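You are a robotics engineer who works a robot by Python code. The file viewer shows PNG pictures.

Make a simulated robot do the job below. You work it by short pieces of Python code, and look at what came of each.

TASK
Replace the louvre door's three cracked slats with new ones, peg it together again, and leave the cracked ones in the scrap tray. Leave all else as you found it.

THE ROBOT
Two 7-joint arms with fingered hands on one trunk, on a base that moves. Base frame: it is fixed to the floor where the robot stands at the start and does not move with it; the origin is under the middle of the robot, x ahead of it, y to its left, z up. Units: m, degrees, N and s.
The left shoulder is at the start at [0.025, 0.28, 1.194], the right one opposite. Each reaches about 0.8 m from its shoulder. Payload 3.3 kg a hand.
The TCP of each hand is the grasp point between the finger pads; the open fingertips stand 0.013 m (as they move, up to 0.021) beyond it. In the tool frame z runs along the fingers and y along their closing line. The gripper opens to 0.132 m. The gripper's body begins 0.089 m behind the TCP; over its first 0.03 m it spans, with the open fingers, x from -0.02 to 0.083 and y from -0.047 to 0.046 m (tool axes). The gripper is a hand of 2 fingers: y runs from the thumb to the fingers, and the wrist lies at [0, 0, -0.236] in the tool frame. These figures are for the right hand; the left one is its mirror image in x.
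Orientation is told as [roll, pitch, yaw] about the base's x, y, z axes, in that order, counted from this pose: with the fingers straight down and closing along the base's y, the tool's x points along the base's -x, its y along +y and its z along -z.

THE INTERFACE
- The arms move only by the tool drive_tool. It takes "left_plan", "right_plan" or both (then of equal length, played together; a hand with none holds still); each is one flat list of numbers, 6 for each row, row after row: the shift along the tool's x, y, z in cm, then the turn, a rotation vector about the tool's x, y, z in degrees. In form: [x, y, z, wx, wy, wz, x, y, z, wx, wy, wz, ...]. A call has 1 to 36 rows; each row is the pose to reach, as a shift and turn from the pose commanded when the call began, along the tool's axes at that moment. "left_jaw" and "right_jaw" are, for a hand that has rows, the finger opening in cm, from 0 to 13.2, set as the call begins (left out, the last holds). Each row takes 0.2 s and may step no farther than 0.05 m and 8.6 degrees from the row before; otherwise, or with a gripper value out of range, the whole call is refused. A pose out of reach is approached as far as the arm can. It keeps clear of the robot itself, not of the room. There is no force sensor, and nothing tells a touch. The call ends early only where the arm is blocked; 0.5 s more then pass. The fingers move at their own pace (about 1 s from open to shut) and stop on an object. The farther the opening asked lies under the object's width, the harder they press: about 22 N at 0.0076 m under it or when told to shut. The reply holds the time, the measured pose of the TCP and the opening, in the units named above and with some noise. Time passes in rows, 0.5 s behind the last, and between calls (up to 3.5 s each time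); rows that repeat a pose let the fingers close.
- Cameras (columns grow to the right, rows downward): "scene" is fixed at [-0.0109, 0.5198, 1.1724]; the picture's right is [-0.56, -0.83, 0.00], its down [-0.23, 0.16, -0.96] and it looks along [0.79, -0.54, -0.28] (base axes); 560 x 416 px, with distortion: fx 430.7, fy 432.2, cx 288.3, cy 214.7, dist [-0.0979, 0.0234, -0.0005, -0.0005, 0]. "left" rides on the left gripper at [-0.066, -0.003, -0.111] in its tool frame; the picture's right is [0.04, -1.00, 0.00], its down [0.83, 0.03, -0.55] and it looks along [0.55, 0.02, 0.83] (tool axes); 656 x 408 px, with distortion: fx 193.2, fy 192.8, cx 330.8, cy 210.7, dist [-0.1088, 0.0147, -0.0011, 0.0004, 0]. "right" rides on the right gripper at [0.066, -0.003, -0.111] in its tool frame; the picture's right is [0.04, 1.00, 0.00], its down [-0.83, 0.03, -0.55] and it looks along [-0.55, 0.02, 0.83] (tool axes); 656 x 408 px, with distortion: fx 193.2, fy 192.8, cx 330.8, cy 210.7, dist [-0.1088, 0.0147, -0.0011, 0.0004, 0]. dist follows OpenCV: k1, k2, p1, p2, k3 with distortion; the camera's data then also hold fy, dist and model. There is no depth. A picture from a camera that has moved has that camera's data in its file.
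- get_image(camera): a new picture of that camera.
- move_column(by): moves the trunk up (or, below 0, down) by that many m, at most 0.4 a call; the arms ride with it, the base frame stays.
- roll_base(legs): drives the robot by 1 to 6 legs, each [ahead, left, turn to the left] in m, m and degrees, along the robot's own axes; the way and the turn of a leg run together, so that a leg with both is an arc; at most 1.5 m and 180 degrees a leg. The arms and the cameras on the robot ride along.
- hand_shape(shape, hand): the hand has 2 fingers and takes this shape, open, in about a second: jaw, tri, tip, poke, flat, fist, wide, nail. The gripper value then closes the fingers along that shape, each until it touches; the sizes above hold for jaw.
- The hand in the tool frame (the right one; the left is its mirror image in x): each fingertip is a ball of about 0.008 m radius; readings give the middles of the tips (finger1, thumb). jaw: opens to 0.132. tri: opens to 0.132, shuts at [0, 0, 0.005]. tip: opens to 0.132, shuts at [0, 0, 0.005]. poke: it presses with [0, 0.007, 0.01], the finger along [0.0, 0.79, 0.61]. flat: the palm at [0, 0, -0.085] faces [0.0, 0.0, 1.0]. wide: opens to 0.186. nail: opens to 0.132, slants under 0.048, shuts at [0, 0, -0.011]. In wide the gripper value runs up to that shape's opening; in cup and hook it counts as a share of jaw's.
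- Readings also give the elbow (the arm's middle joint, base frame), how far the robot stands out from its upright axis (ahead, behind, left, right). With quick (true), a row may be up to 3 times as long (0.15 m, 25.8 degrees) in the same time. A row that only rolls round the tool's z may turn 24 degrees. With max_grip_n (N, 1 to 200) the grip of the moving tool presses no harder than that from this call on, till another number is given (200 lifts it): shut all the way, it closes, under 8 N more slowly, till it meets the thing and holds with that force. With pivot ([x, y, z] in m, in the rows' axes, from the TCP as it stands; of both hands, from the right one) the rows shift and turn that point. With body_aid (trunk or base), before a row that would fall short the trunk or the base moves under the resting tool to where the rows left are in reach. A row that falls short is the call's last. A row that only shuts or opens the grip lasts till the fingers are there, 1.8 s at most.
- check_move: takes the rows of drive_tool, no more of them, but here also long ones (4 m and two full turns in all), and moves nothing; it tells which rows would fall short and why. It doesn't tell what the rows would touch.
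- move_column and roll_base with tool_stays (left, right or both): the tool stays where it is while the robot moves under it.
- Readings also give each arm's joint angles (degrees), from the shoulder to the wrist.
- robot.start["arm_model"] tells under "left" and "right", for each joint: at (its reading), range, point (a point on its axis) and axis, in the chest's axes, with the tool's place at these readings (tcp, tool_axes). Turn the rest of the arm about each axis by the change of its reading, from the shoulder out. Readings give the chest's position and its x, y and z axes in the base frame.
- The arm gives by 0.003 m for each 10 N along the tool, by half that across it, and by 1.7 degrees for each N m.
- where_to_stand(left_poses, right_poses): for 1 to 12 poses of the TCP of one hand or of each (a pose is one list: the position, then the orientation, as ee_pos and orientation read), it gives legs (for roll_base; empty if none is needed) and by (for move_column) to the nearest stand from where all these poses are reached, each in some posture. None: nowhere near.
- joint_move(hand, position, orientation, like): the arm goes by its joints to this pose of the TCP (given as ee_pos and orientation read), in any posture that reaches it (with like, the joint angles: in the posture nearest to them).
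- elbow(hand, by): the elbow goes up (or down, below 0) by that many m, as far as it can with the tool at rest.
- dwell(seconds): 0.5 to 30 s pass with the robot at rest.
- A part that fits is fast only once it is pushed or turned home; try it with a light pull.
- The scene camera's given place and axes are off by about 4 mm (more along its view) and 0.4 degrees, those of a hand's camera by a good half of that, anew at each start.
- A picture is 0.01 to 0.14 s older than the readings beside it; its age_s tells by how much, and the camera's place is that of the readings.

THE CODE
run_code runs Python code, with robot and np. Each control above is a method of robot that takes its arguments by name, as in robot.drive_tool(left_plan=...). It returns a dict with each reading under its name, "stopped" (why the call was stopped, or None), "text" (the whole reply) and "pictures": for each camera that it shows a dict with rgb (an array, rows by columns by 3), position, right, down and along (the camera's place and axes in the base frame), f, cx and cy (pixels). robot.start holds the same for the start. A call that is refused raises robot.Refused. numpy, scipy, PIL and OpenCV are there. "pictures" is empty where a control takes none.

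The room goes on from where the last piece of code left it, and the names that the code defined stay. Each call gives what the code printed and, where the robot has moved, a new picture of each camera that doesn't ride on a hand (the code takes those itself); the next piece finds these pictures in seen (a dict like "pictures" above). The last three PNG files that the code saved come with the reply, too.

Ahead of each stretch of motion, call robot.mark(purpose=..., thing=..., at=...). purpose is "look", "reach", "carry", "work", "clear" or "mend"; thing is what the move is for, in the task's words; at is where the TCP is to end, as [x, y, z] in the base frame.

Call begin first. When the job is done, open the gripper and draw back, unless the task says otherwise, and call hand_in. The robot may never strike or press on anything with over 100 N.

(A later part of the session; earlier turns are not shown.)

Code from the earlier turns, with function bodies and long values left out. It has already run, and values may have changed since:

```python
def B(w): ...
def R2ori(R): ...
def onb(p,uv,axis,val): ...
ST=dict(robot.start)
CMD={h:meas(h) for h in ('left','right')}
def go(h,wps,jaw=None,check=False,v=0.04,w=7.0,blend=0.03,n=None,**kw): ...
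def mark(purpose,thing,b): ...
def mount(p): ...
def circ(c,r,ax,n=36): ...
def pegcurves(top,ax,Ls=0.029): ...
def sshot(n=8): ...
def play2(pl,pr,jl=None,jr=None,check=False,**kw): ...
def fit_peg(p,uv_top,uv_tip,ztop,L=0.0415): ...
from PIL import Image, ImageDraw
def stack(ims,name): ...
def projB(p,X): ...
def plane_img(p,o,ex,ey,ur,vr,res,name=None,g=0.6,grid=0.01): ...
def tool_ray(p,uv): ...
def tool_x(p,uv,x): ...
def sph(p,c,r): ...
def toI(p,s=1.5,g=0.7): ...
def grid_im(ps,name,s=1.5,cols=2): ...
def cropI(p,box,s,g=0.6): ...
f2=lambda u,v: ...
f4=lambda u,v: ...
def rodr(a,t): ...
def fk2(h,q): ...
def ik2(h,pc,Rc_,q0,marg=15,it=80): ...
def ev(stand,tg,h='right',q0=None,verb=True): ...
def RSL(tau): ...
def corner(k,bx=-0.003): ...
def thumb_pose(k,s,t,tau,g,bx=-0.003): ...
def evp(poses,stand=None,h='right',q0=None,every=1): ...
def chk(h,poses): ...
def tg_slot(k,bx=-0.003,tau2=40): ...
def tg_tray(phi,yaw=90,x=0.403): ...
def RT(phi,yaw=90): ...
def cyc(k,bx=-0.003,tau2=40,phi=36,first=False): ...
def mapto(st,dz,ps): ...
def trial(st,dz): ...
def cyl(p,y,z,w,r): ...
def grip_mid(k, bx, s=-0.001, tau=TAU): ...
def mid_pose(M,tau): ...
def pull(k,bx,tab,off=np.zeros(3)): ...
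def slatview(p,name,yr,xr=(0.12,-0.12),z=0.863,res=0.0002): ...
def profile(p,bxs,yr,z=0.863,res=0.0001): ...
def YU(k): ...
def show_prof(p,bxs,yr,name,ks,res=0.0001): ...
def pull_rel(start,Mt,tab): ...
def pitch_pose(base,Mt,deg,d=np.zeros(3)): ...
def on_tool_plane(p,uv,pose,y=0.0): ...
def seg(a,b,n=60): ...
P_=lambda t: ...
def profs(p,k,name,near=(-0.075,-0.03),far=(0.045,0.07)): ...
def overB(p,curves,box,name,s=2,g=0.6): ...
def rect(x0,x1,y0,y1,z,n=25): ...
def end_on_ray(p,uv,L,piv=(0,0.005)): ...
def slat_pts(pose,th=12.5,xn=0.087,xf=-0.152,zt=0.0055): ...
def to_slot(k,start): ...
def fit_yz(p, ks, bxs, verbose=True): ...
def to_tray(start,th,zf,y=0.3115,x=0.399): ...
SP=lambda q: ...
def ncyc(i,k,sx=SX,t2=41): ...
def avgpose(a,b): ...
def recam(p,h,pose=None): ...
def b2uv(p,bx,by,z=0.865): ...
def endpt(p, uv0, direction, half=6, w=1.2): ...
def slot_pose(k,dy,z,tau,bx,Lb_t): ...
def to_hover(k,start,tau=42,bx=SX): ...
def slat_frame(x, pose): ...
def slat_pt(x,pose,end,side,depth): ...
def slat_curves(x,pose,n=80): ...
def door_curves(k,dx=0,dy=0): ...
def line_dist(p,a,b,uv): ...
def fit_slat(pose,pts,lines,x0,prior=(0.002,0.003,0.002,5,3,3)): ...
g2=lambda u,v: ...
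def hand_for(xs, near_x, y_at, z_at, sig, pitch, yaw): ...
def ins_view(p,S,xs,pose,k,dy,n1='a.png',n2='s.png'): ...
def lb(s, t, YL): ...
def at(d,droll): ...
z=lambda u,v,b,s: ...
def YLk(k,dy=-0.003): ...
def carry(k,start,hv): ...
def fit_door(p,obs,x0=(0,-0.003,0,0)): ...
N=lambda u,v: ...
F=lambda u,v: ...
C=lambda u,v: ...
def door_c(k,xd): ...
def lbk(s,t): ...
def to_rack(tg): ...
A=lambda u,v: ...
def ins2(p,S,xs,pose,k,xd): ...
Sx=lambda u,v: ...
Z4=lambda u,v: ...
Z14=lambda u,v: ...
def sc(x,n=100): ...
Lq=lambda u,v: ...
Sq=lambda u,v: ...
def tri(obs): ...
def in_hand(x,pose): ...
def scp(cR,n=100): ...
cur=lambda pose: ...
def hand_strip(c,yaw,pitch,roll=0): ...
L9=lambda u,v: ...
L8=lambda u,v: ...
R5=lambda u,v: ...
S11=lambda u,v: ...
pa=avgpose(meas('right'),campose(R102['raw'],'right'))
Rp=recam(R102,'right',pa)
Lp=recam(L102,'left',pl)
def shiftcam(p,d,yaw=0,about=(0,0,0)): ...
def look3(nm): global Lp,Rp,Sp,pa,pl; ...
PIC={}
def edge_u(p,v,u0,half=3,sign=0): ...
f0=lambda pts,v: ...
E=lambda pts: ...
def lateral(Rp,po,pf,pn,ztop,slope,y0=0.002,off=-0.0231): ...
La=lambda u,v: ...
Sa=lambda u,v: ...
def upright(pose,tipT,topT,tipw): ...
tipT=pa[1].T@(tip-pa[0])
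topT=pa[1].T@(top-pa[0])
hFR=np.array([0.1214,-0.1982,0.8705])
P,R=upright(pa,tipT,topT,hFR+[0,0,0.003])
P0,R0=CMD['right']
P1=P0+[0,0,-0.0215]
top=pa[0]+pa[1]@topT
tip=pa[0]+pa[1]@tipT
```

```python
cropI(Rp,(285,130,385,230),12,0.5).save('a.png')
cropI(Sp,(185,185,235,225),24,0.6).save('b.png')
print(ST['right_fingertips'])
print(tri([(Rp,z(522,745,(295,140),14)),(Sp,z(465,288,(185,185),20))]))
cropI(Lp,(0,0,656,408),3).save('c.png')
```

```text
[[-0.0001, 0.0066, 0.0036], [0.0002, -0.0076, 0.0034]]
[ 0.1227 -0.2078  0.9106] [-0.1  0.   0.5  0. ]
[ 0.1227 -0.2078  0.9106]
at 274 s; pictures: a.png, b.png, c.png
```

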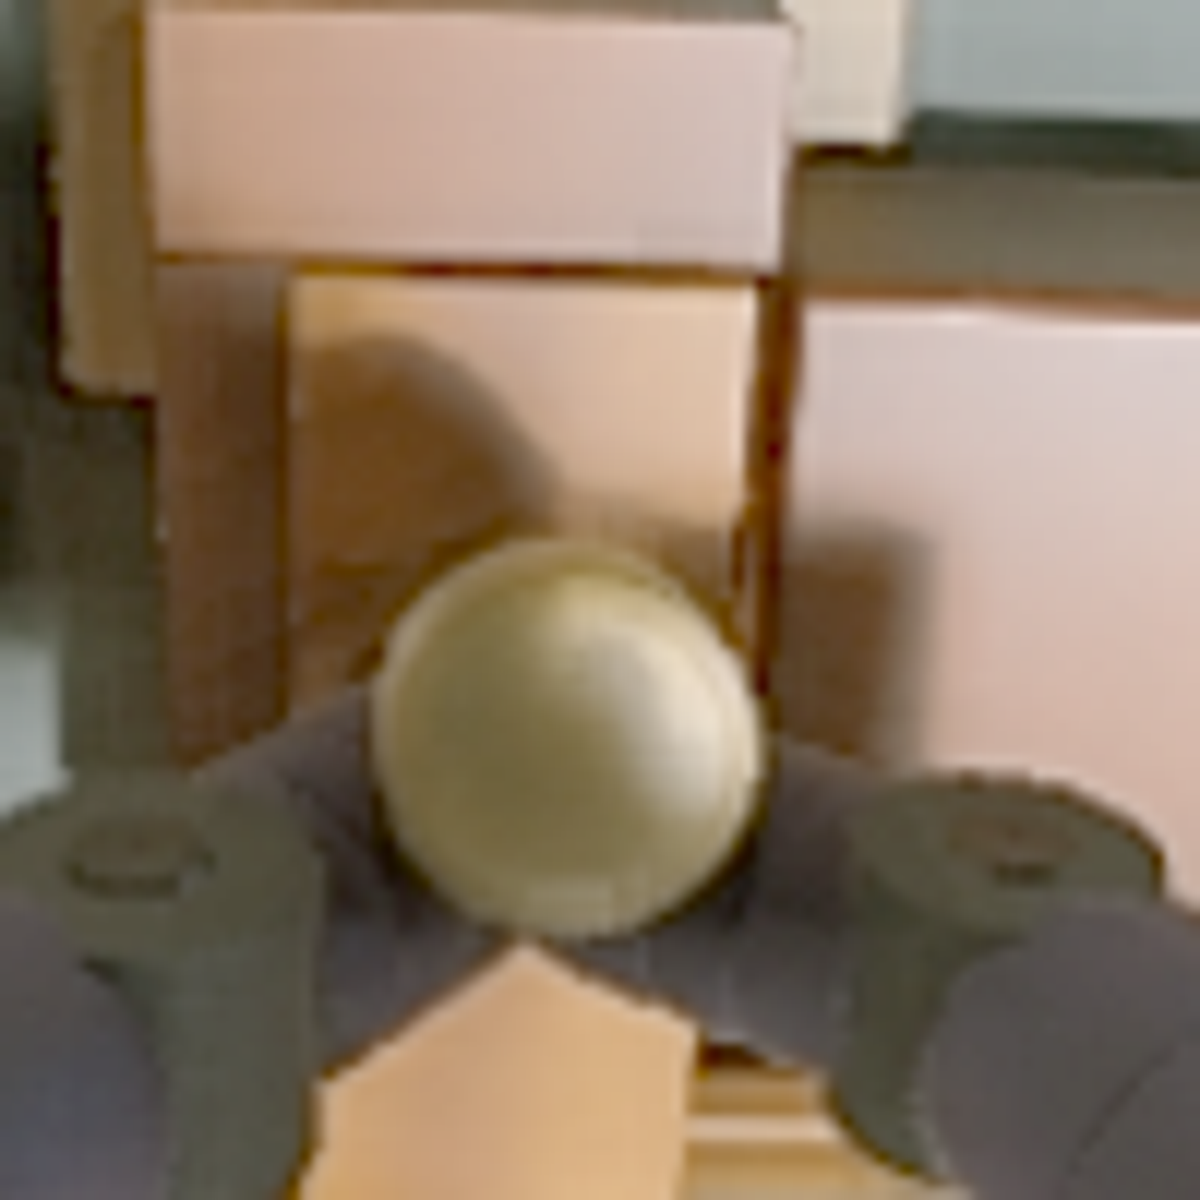

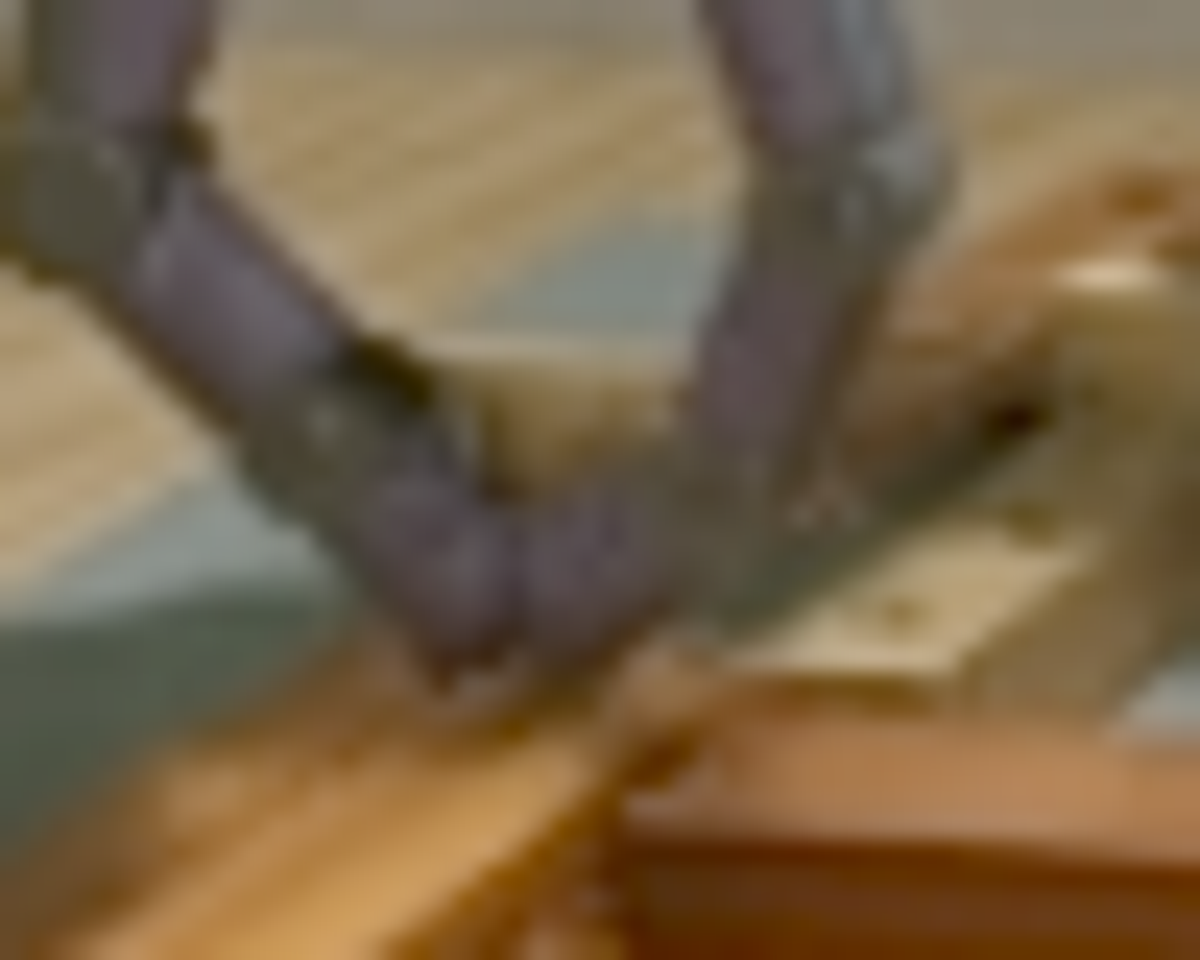

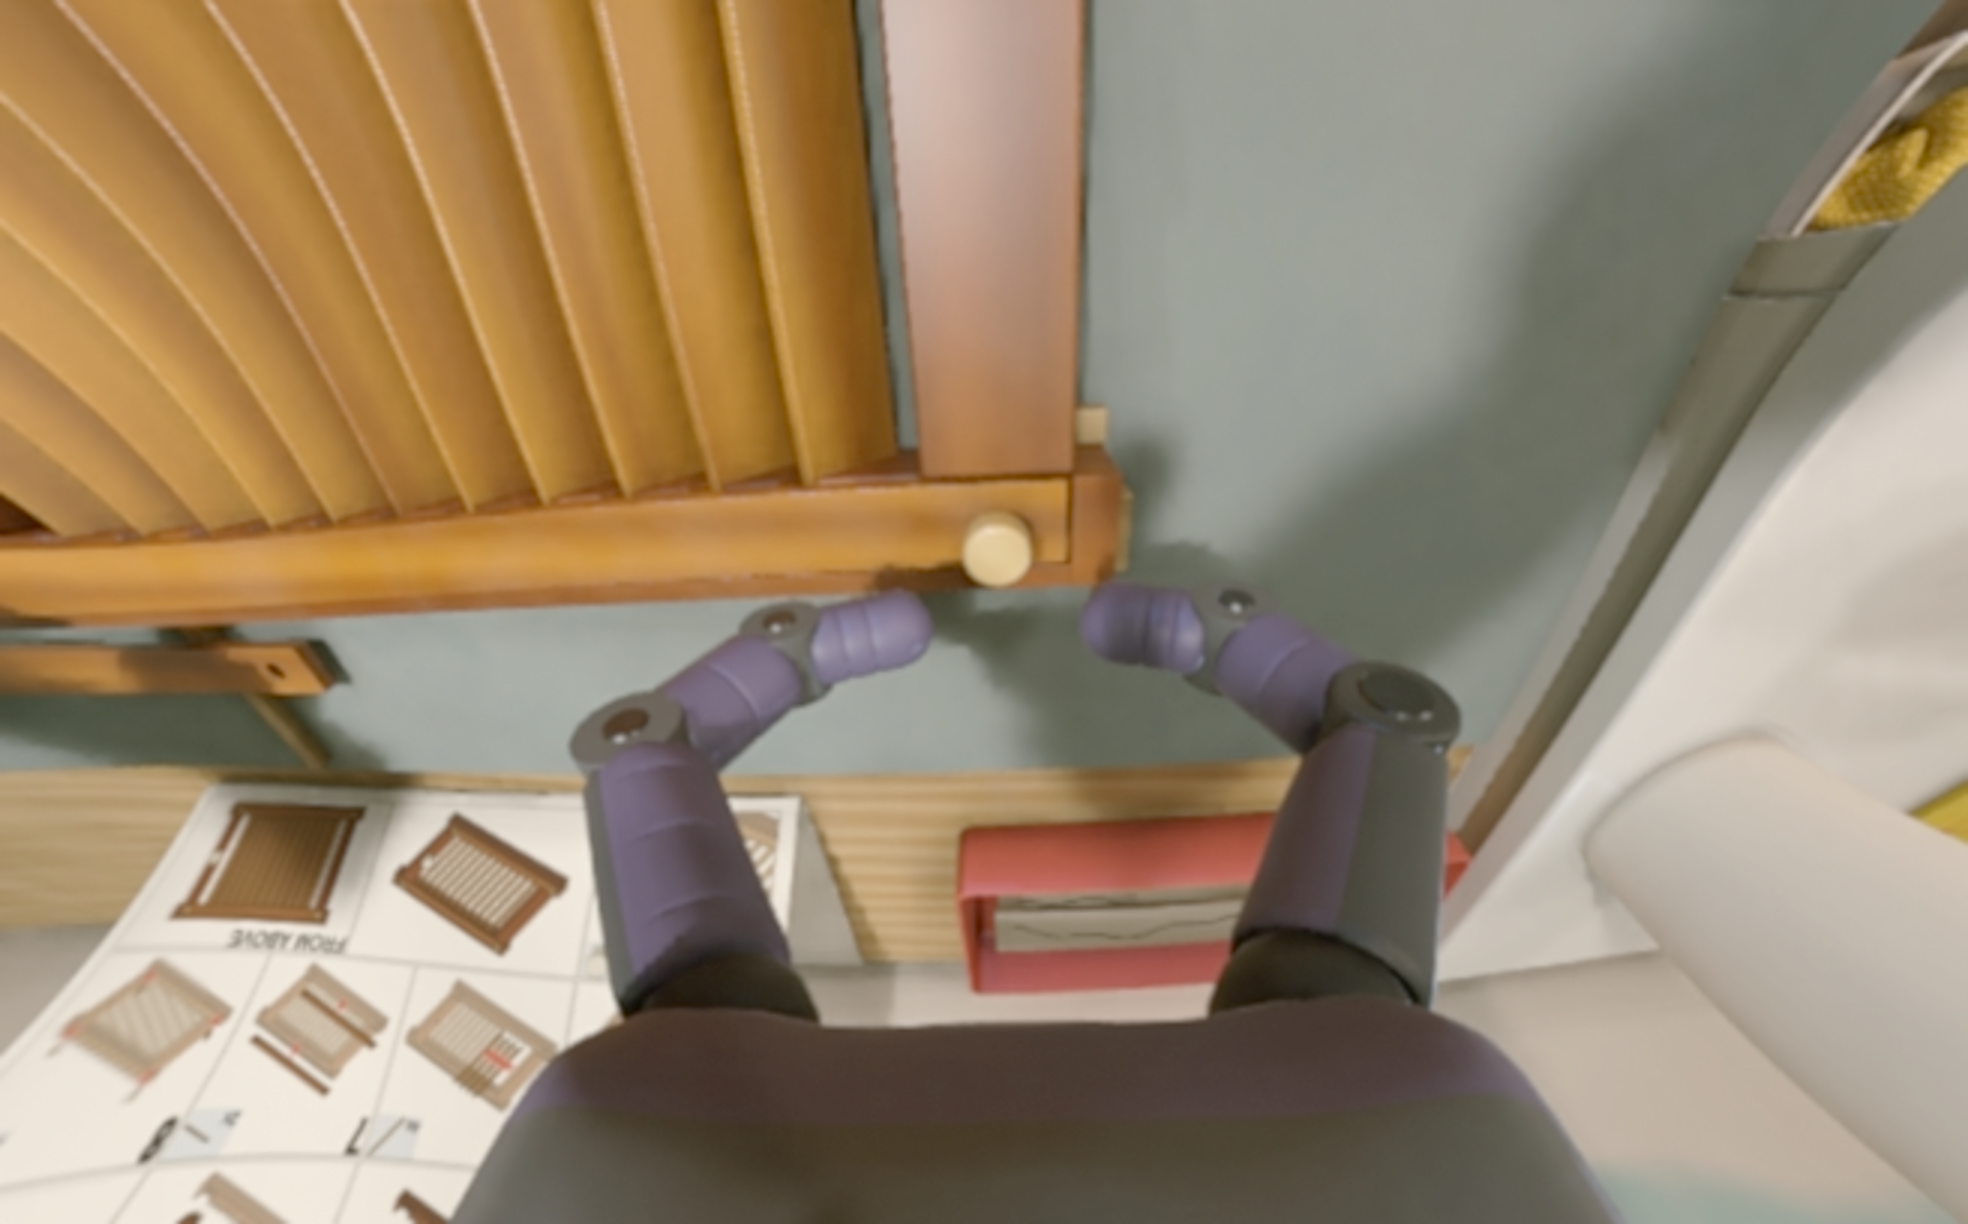

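```python
look3(118)
print(ST['right_grip_width'],ST['right_fingertips'],ST['clock'])
ims=[]
for top,tip in [((0.1227,-0.2078,0.9106),(0.1232,-0.198,0.8703)),((0.1227,-0.2096,0.907),(0.1232,-0.1975,0.8673))]:
    top=np.array(top);tip=np.array(tip)
    a=overB(Rp,pegcurves(top,tip-top),(305,165,360,220),None,14)
    b=overB(Sp,pegcurves(top,tip-top),(190,190,230,225),None,22)
    I=Image.new('RGB',(a.width+b.width,max(a.height,b.height))); I.paste(a,(0,0)); I.paste(b,(a.width,0)); ims.append(I)
stack(ims,'a.png')
S30=sshot(30)
im=np.asarray(S30['rgb']).astype(float)[190:225,190:230]
im=(im-im.min())/(im.max()-im.min()); I=Image.fromarray((im**0.8*255).astype(np.uint8)).resize((40*28,35*28),Image.LANCZOS); I.save('b.png')
```

```text
R [ 0.1227 -0.1929  0.8915] [ 2.9231  2.9362 90.2923] L [0.1194 0.2022 0.9197]
0.0066 [[-0.0001, 0.0066, 0.0036], [0.0002, -0.0076, 0.0034]] 274.0
at 274 s; pictures: a.png, b.png
```

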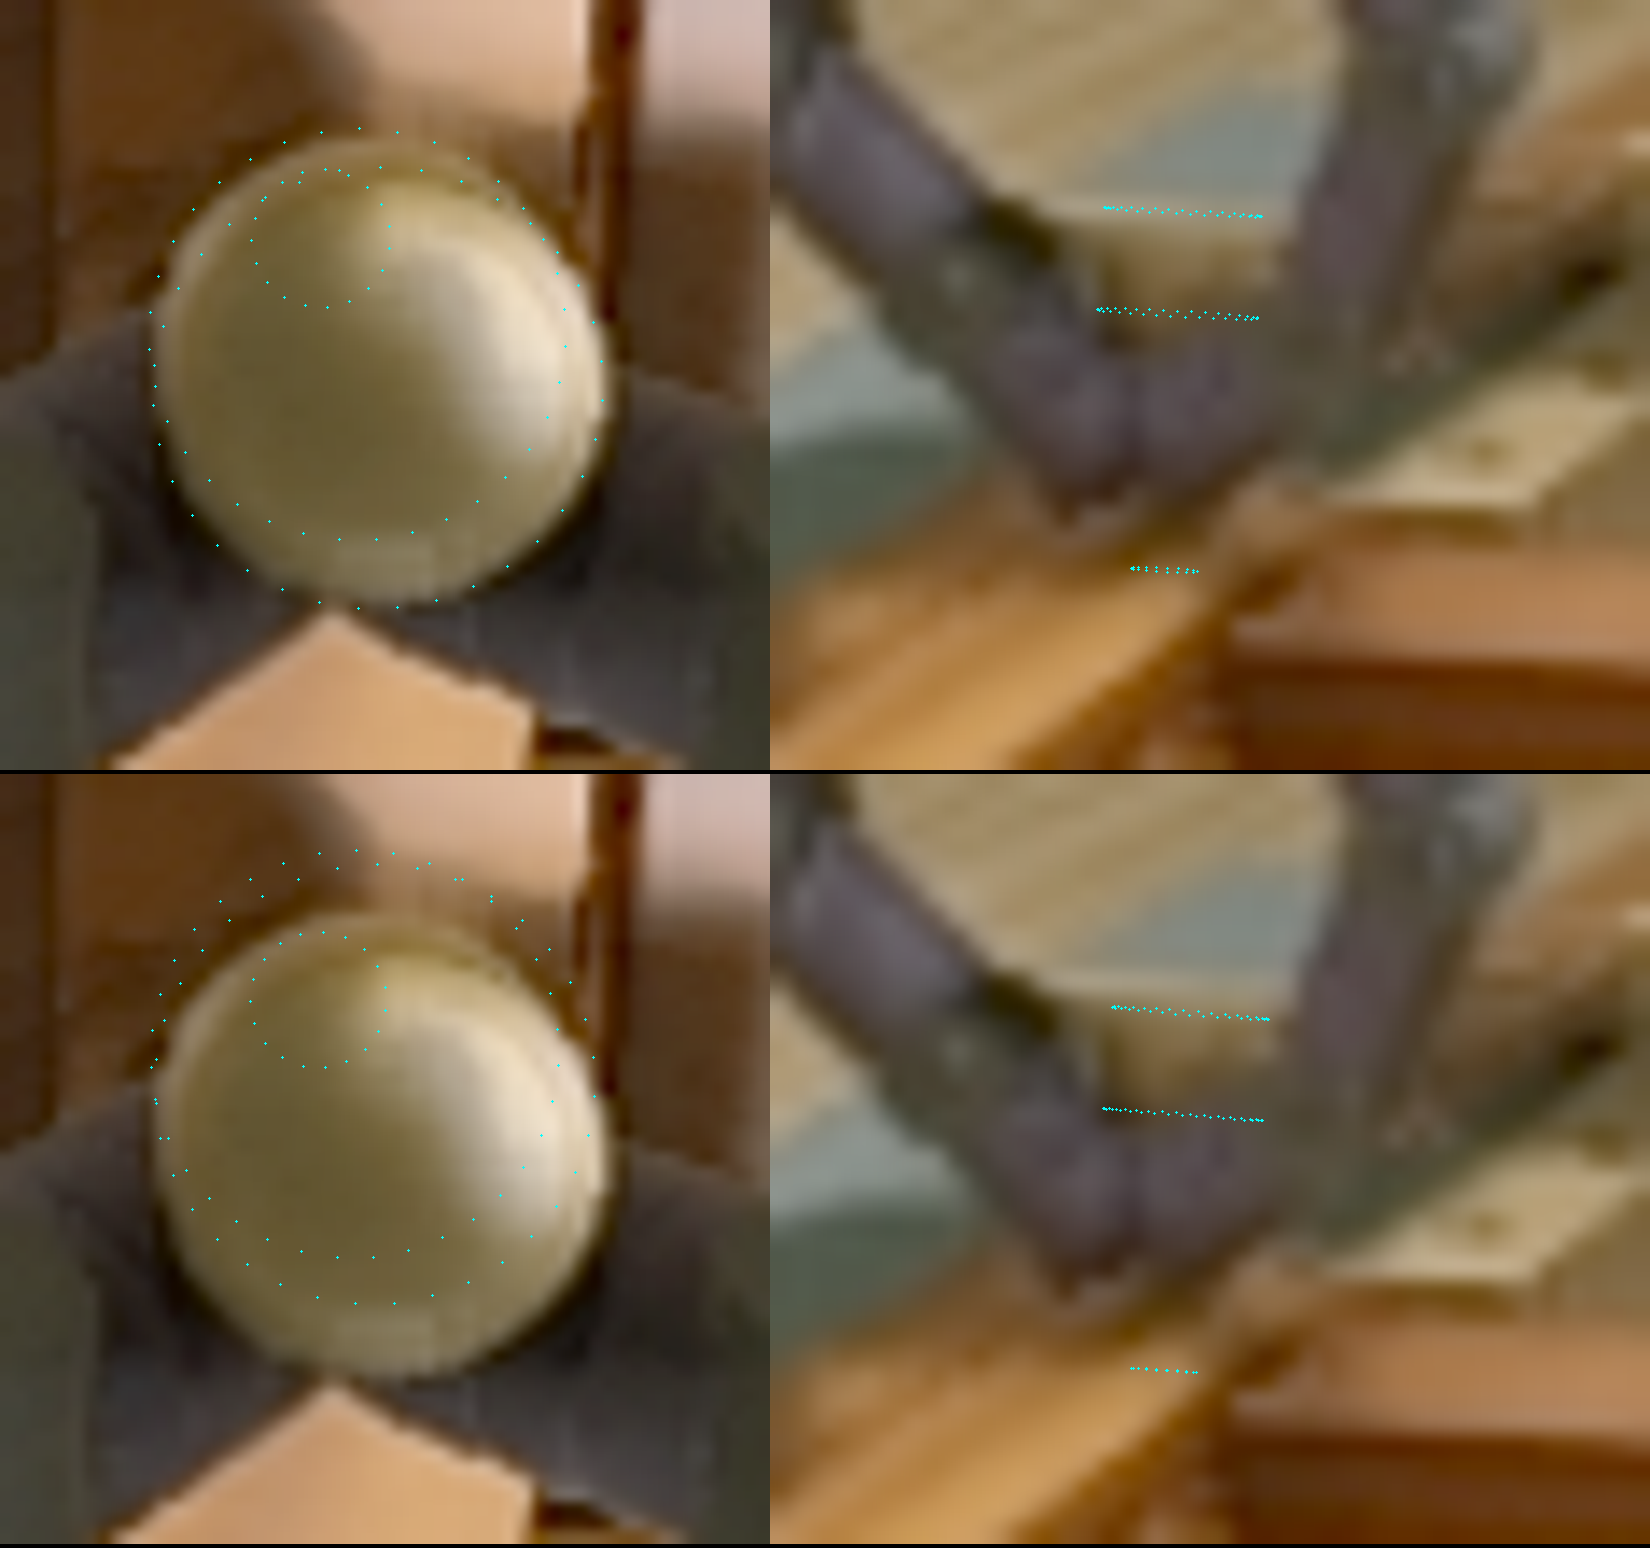

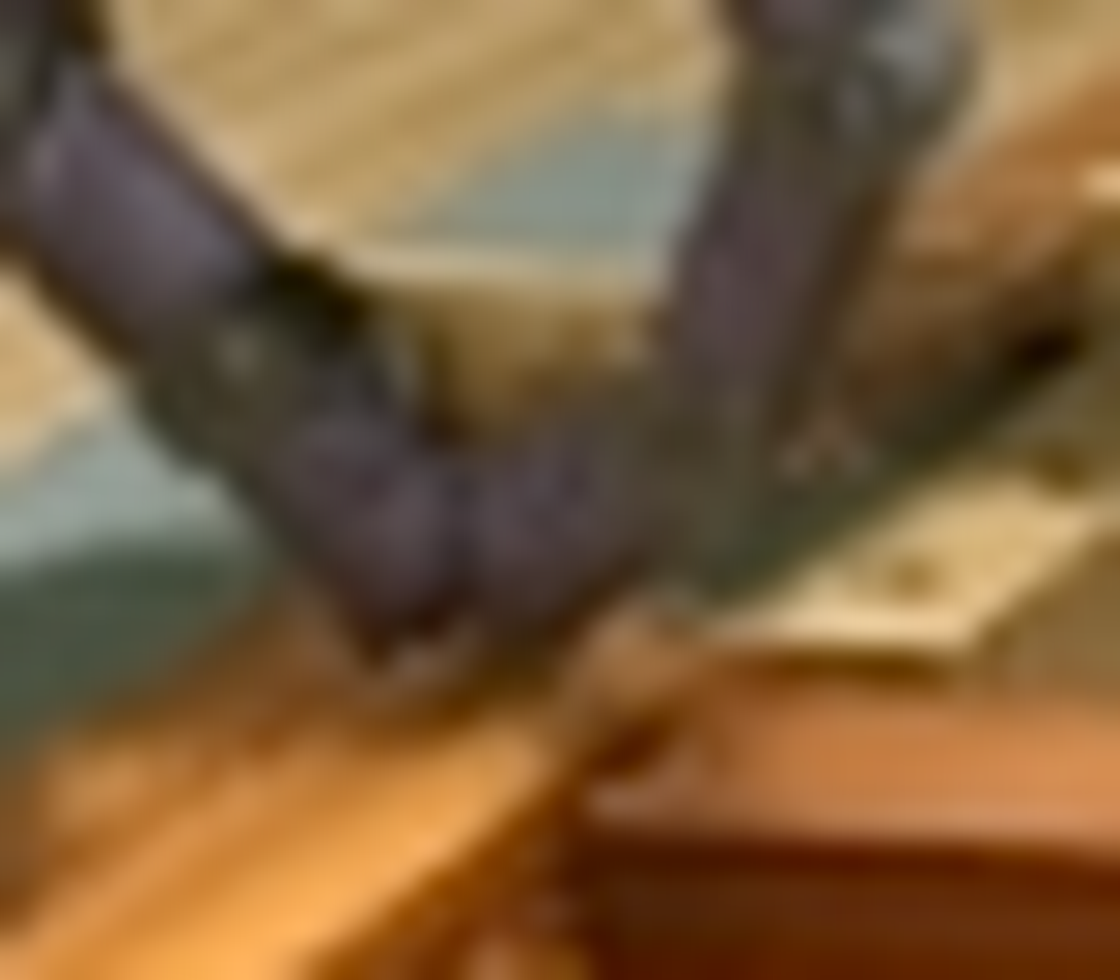

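```python
bx=(150,195,240,255)
a=cropI(PIC[116][2],bx,14,0.7); b=cropI(S30,bx,14,0.7)
stack([a,b],'a.png')
bx=(85,225,175,305)
a=cropI(PIC[116][2],bx,10,0.7); b=cropI(S30,bx,10,0.7)
stack([a,b],'b.png')
cropI(Rp,(200,60,460,408),4,0.6).save('c.png')
```

```text
at 274 s; pictures: a.png, b.png, c.png
```

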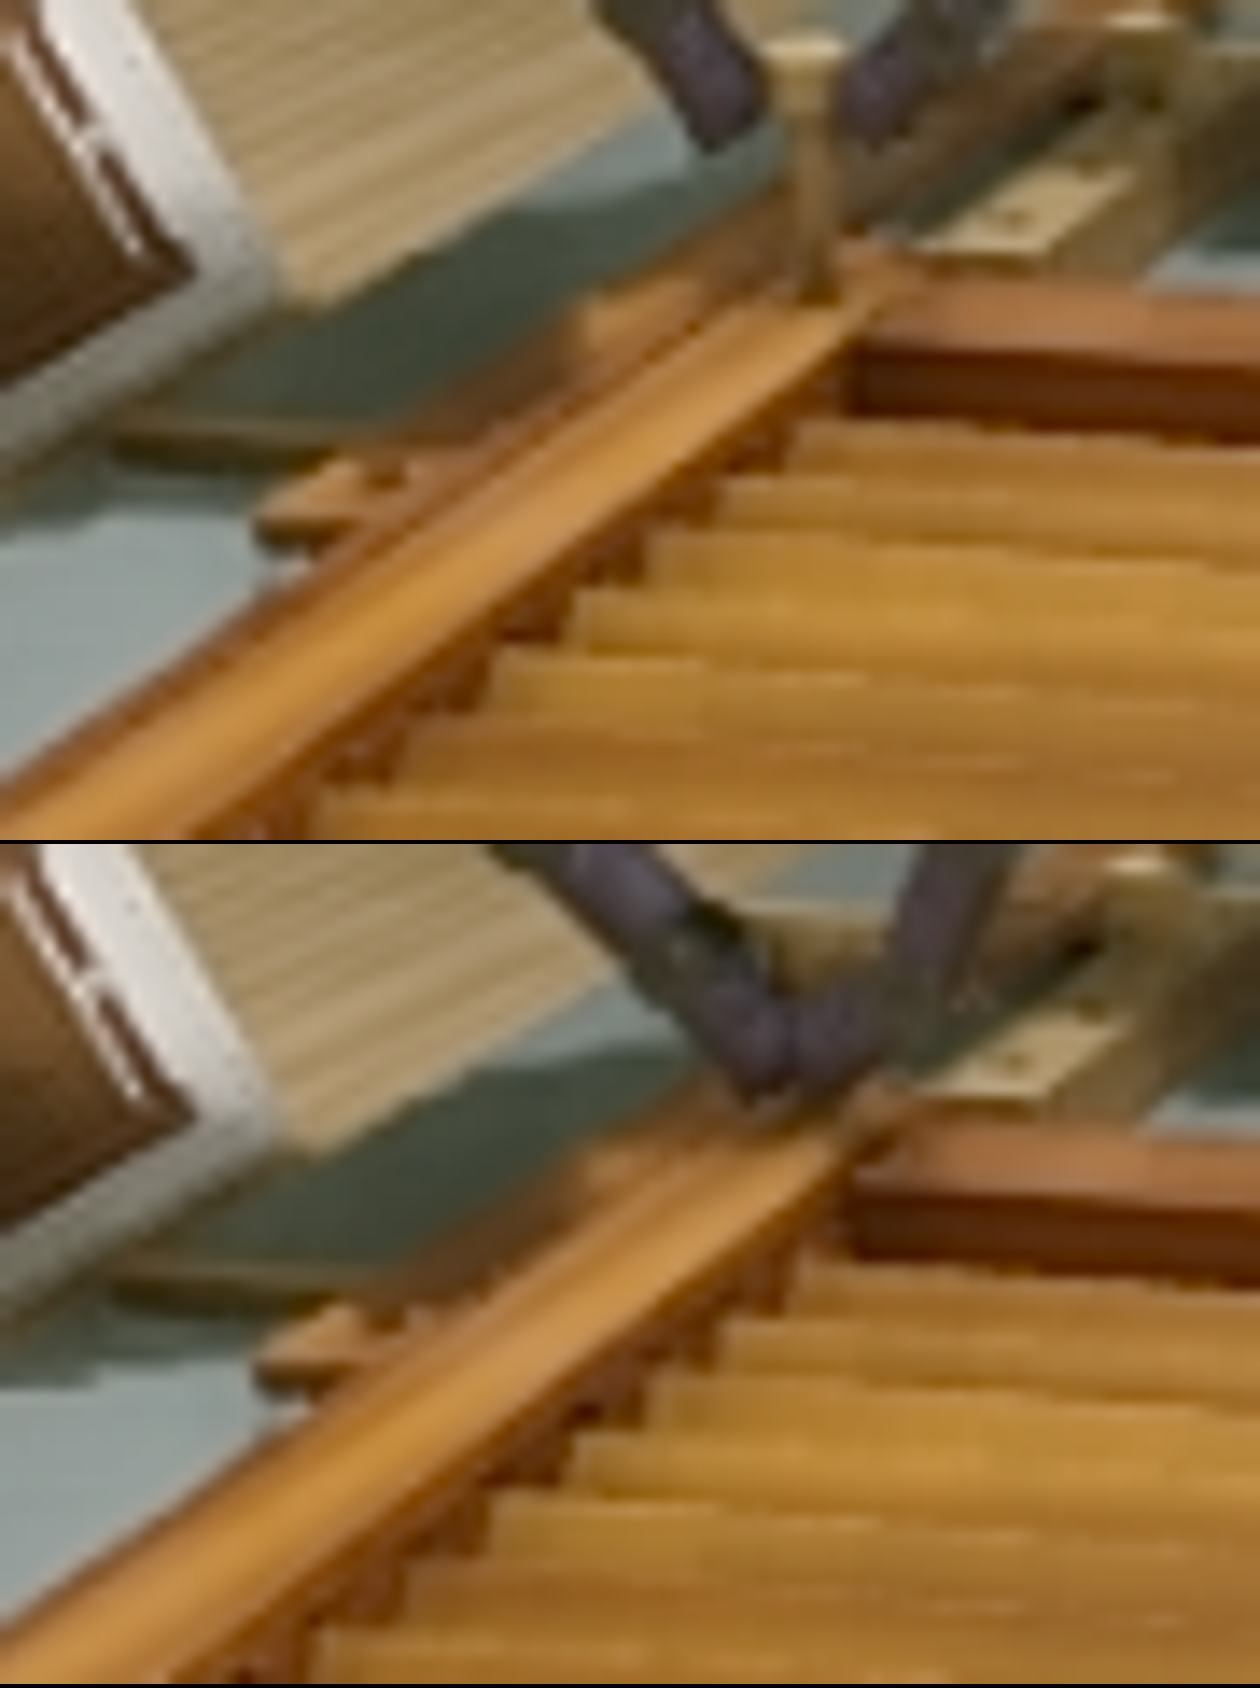

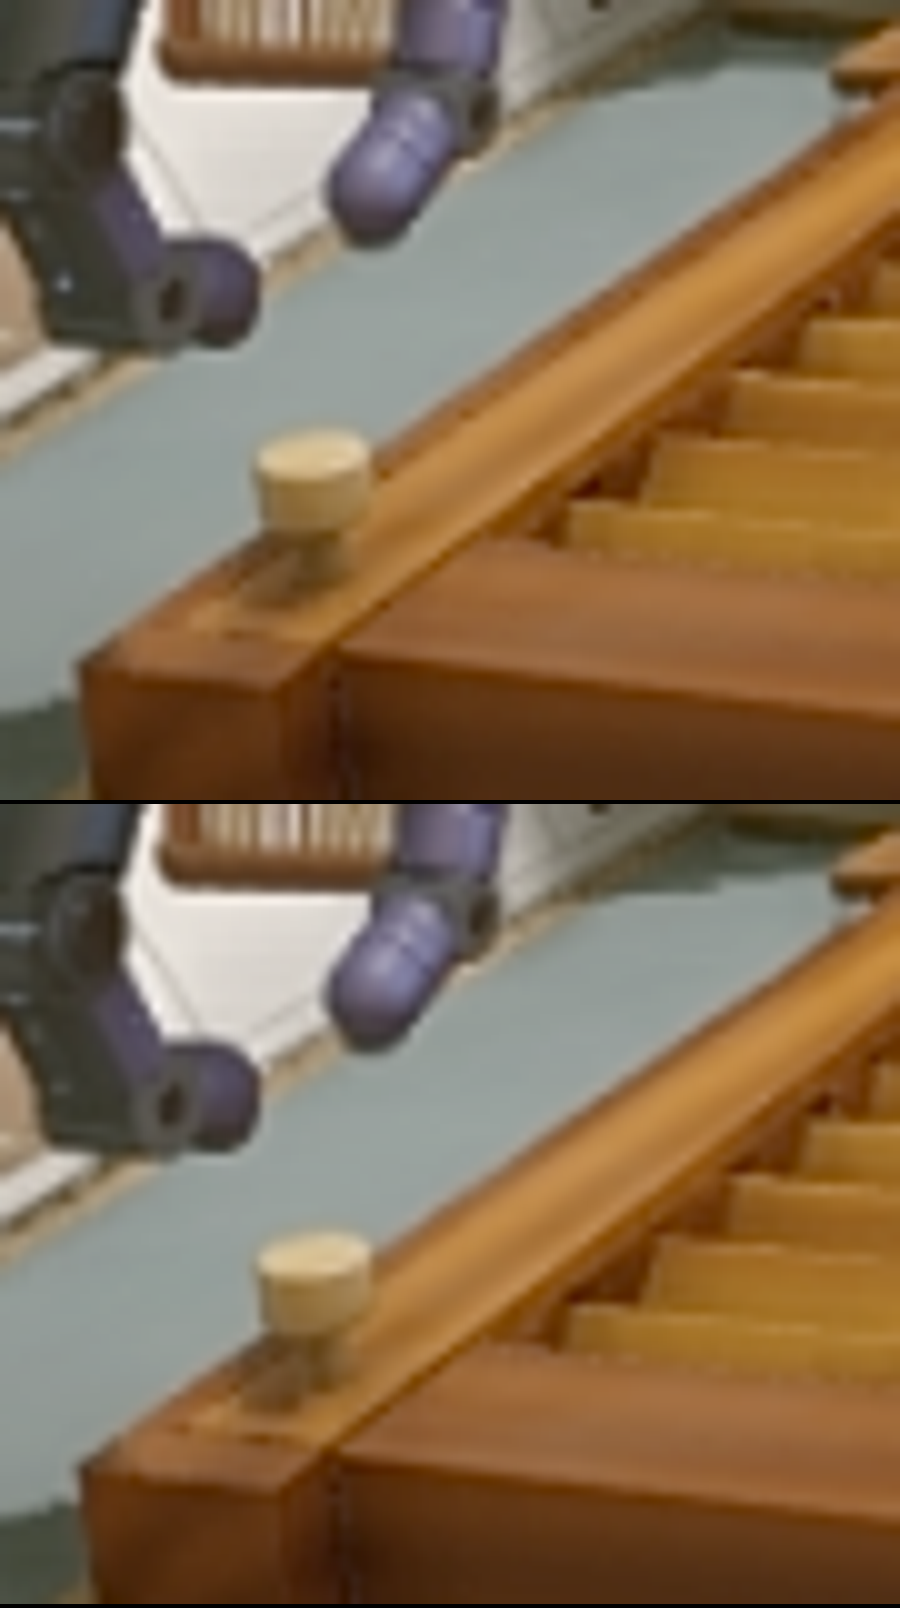

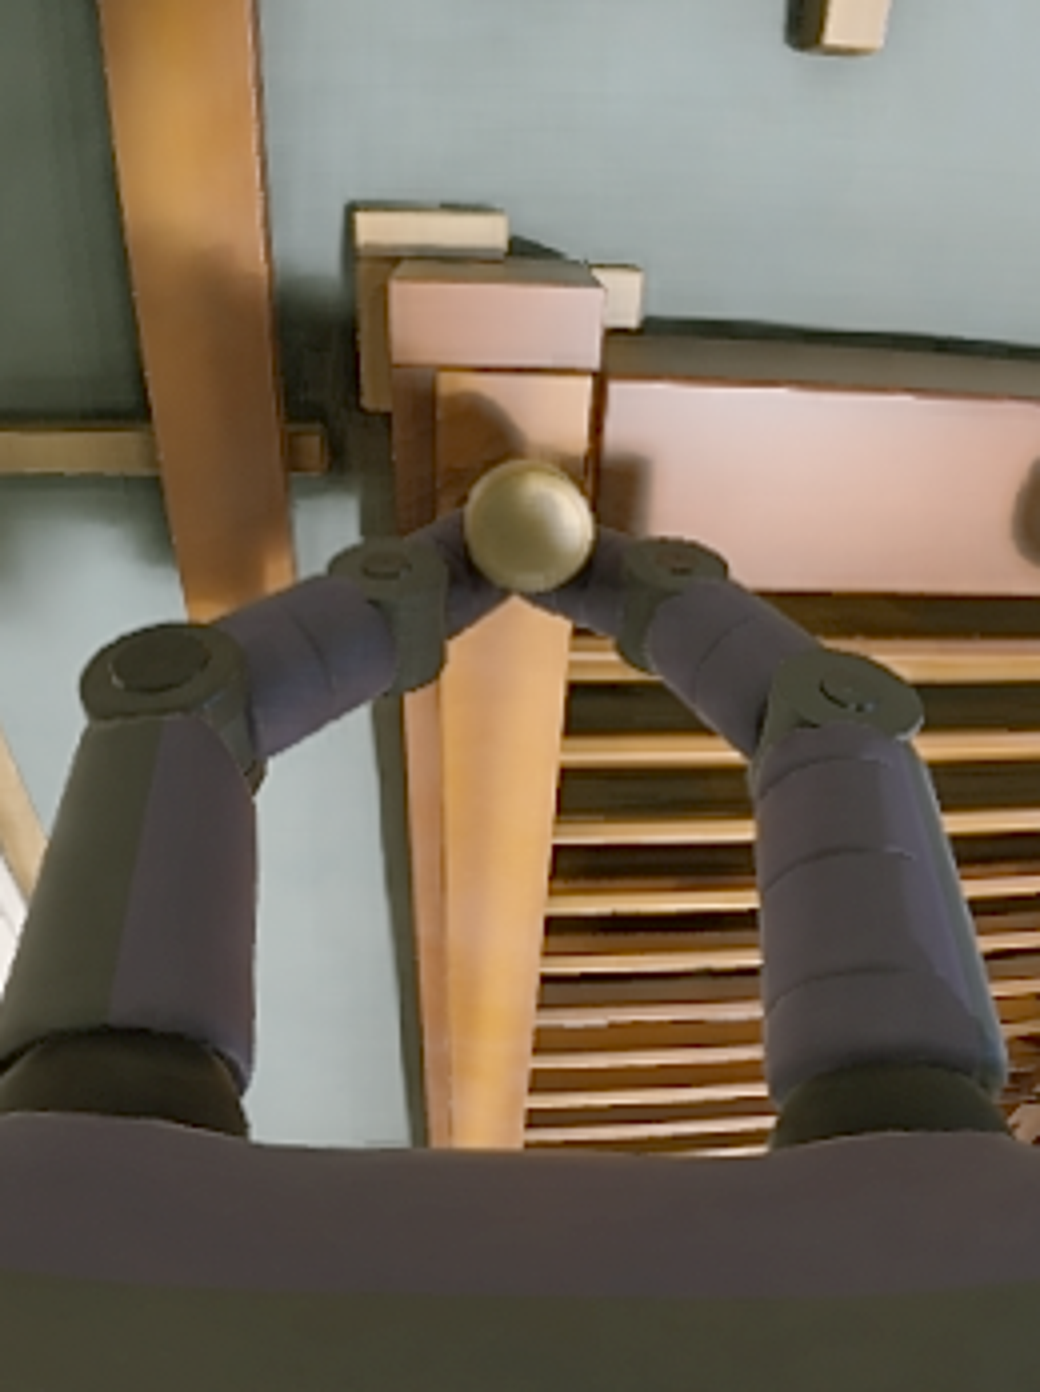

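```python
CMD['right']=(pa[0].copy(),pa[1].copy())
P0,R0=CMD['right']
P1=P0+[-0.001,0.003,-0.004]
mark('mend','far right peg',P1)
go('right',[(P1,R0)],v=0.0015)
look3(119)
print(ST['right_fingertips'])
cropI(Rp,(285,130,385,230),10,0.5).save('a.png')
bx=(170,190,240,235)
stack([cropI(PIC[116][2],bx,16,0.7),cropI(Sp,bx,16,0.7)],'b.png')
```

```text
t=275.5 right tcp [ 0.1222 -0.19    0.8863] ori [ 2.9  2.9 90.2] err mm [ 0.5 -0.1 -1.2] deg [ 0. -0. -0.] grip 0.0 q [108.6, 23.5, -120.0, 83.1, -72.9, 19.3, -25.1] chest z 1.1849  
R [ 0.1216 -0.1906  0.8865] [ 2.8872  2.9483 90.2654] L [0.1194 0.202  0.9197]
[[-0.0003, 0.005, 0.0048], [-0.0003, -0.006, 0.0042]]
at 275 s; pictures: scene, a.png, b.png
```

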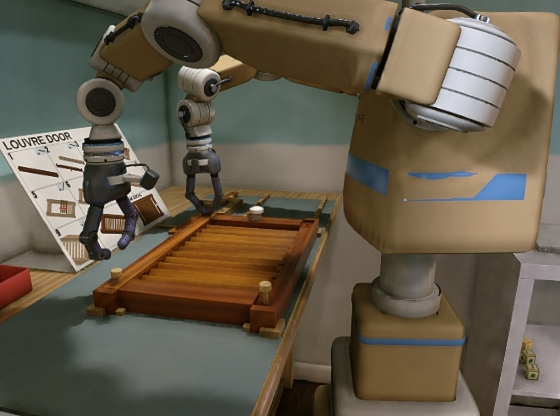

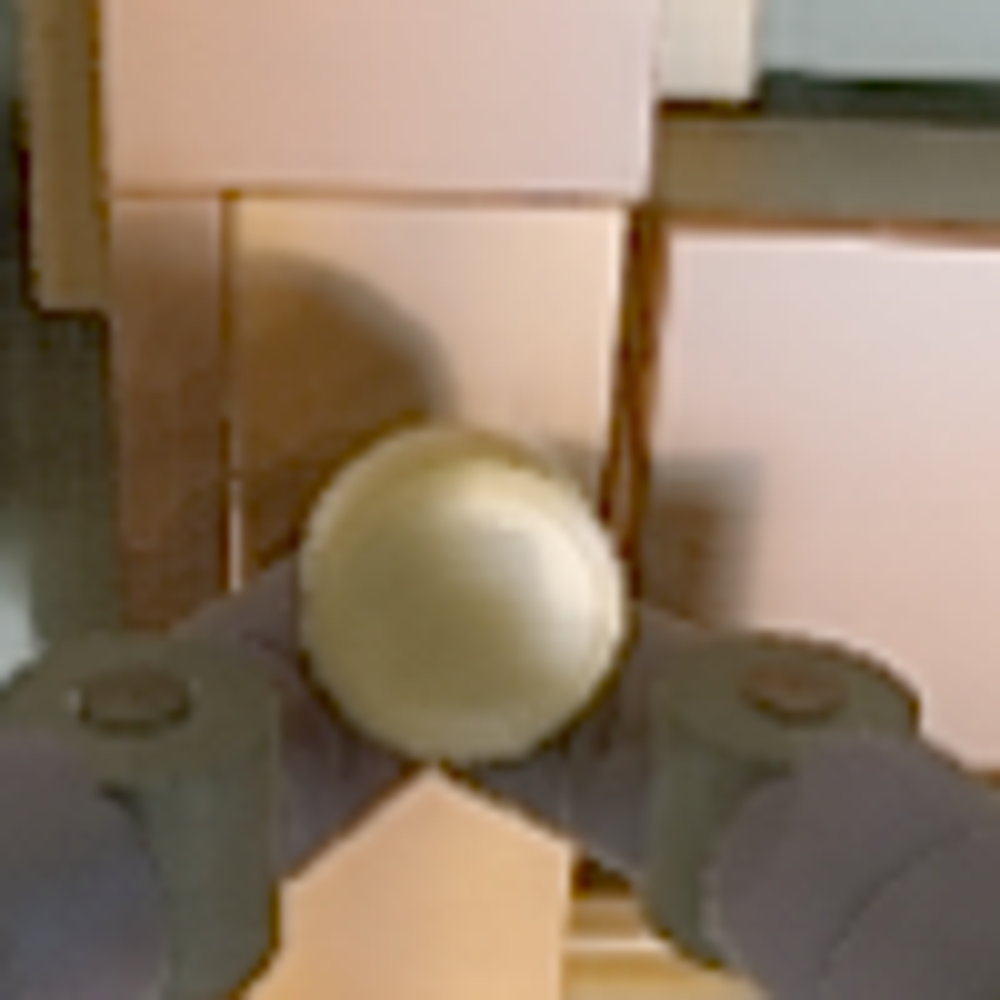

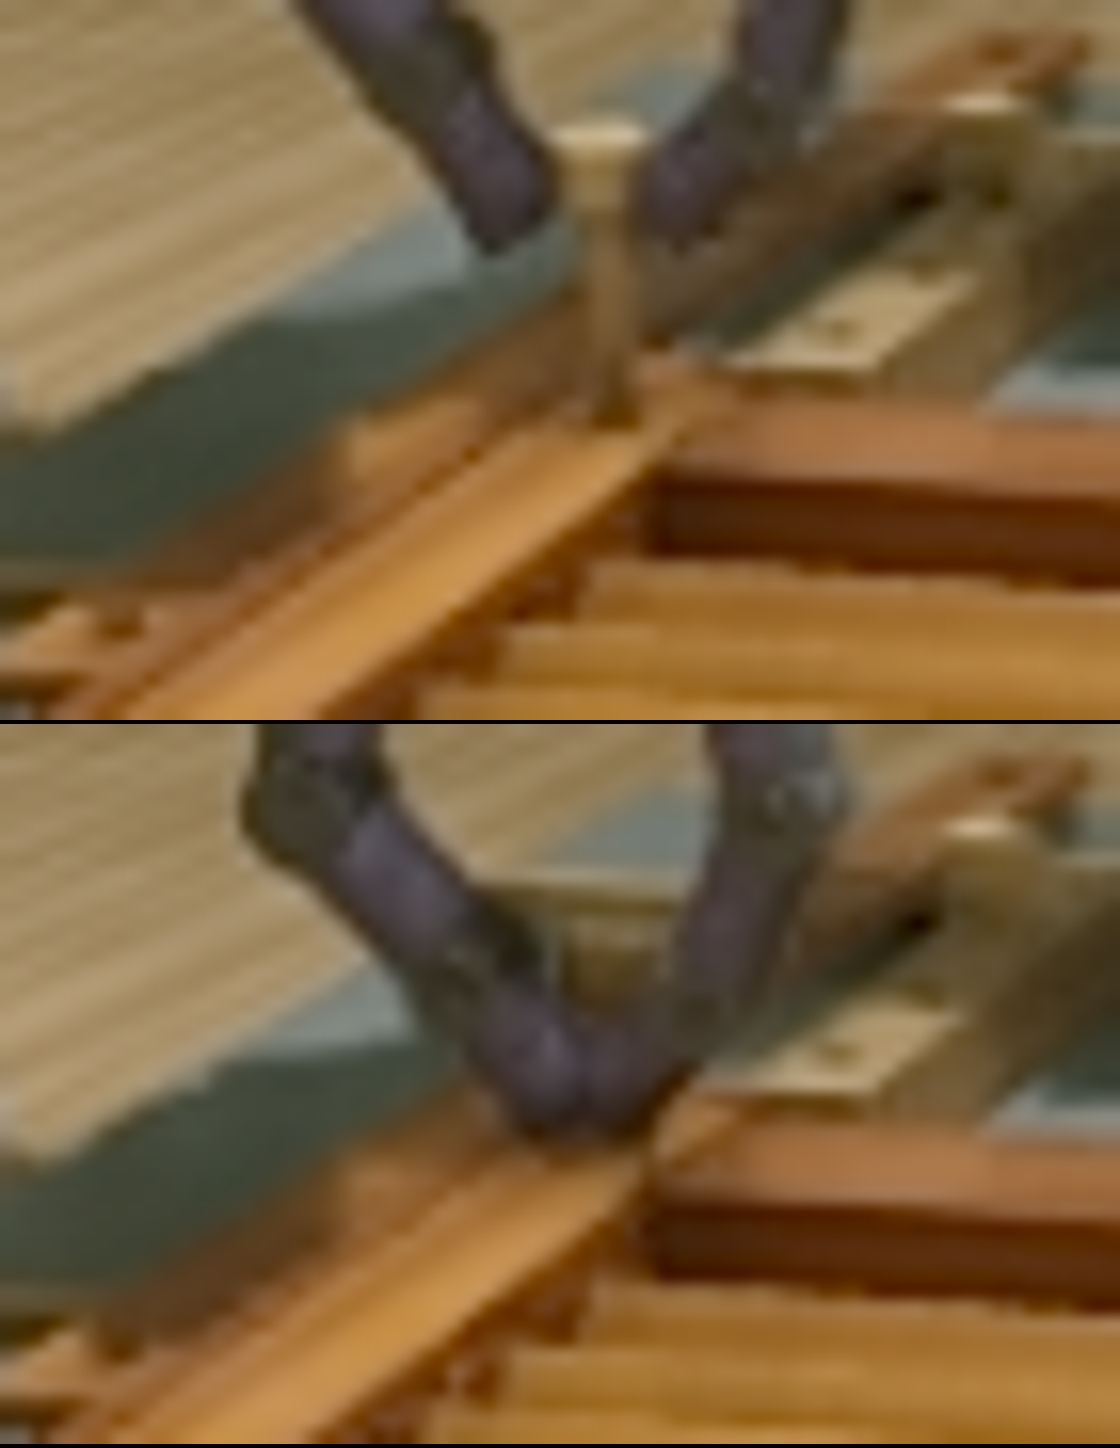

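```python
top=tri([(Rp,z(463,610,(285,130),10)),(Sp,z(608,203,(170,190),16))])
print('dist',np.linalg.norm(top-B(Rp['position'])), 'tool',pa[1].T@(top-pa[0]))
for uv in [(228,330),(222,330),(235,330),(622,330),(655,330),(105,330),(430,195),(430,203)]:
    print(uv,onb(Rp,z(*uv,(285,130),10),2,0.8705))
tip=np.array([0.1228,-0.1978,0.8648]); print(np.linalg.norm(top-tip))
a=overB(Rp,pegcurves(top,tip-top),(305,165,360,220),None,14)
b=overB(Sp,pegcurves(top,tip-top),(190,190,230,225),None,22)
I=Image.new('RGB',(a.width+b.width,max(a.height,b.height))); I.paste(a,(0,0)); I.paste(b,(a.width,0)); I.save('a.png')
# hole picture before insertion
cropI(PIC[115][0],(318,158,346,184),36,0.45).save('b.png')
```

```text
[ 0.122  -0.2055  0.9028] [-0.2  0.1  0.9  0. ]
dist 0.10797735313429481 tool [ 0.0157  0.0005 -0.0155]
(228, 330) [ 0.1366 -0.2115  0.8705]
(222, 330) [ 0.137  -0.2115  0.8705]
(235, 330) [ 0.1361 -0.2115  0.8705]
(622, 330) [ 0.1095 -0.2122  0.8705]
(655, 330) [ 0.1072 -0.2122  0.8705]
(105, 330) [ 0.145  -0.2114  0.8705]
(430, 195) [ 0.123  -0.221   0.8705]
(430, 203) [ 0.123  -0.2205  0.8705]
0.03877438372453094
at 275 s; pictures: a.png, b.png
```

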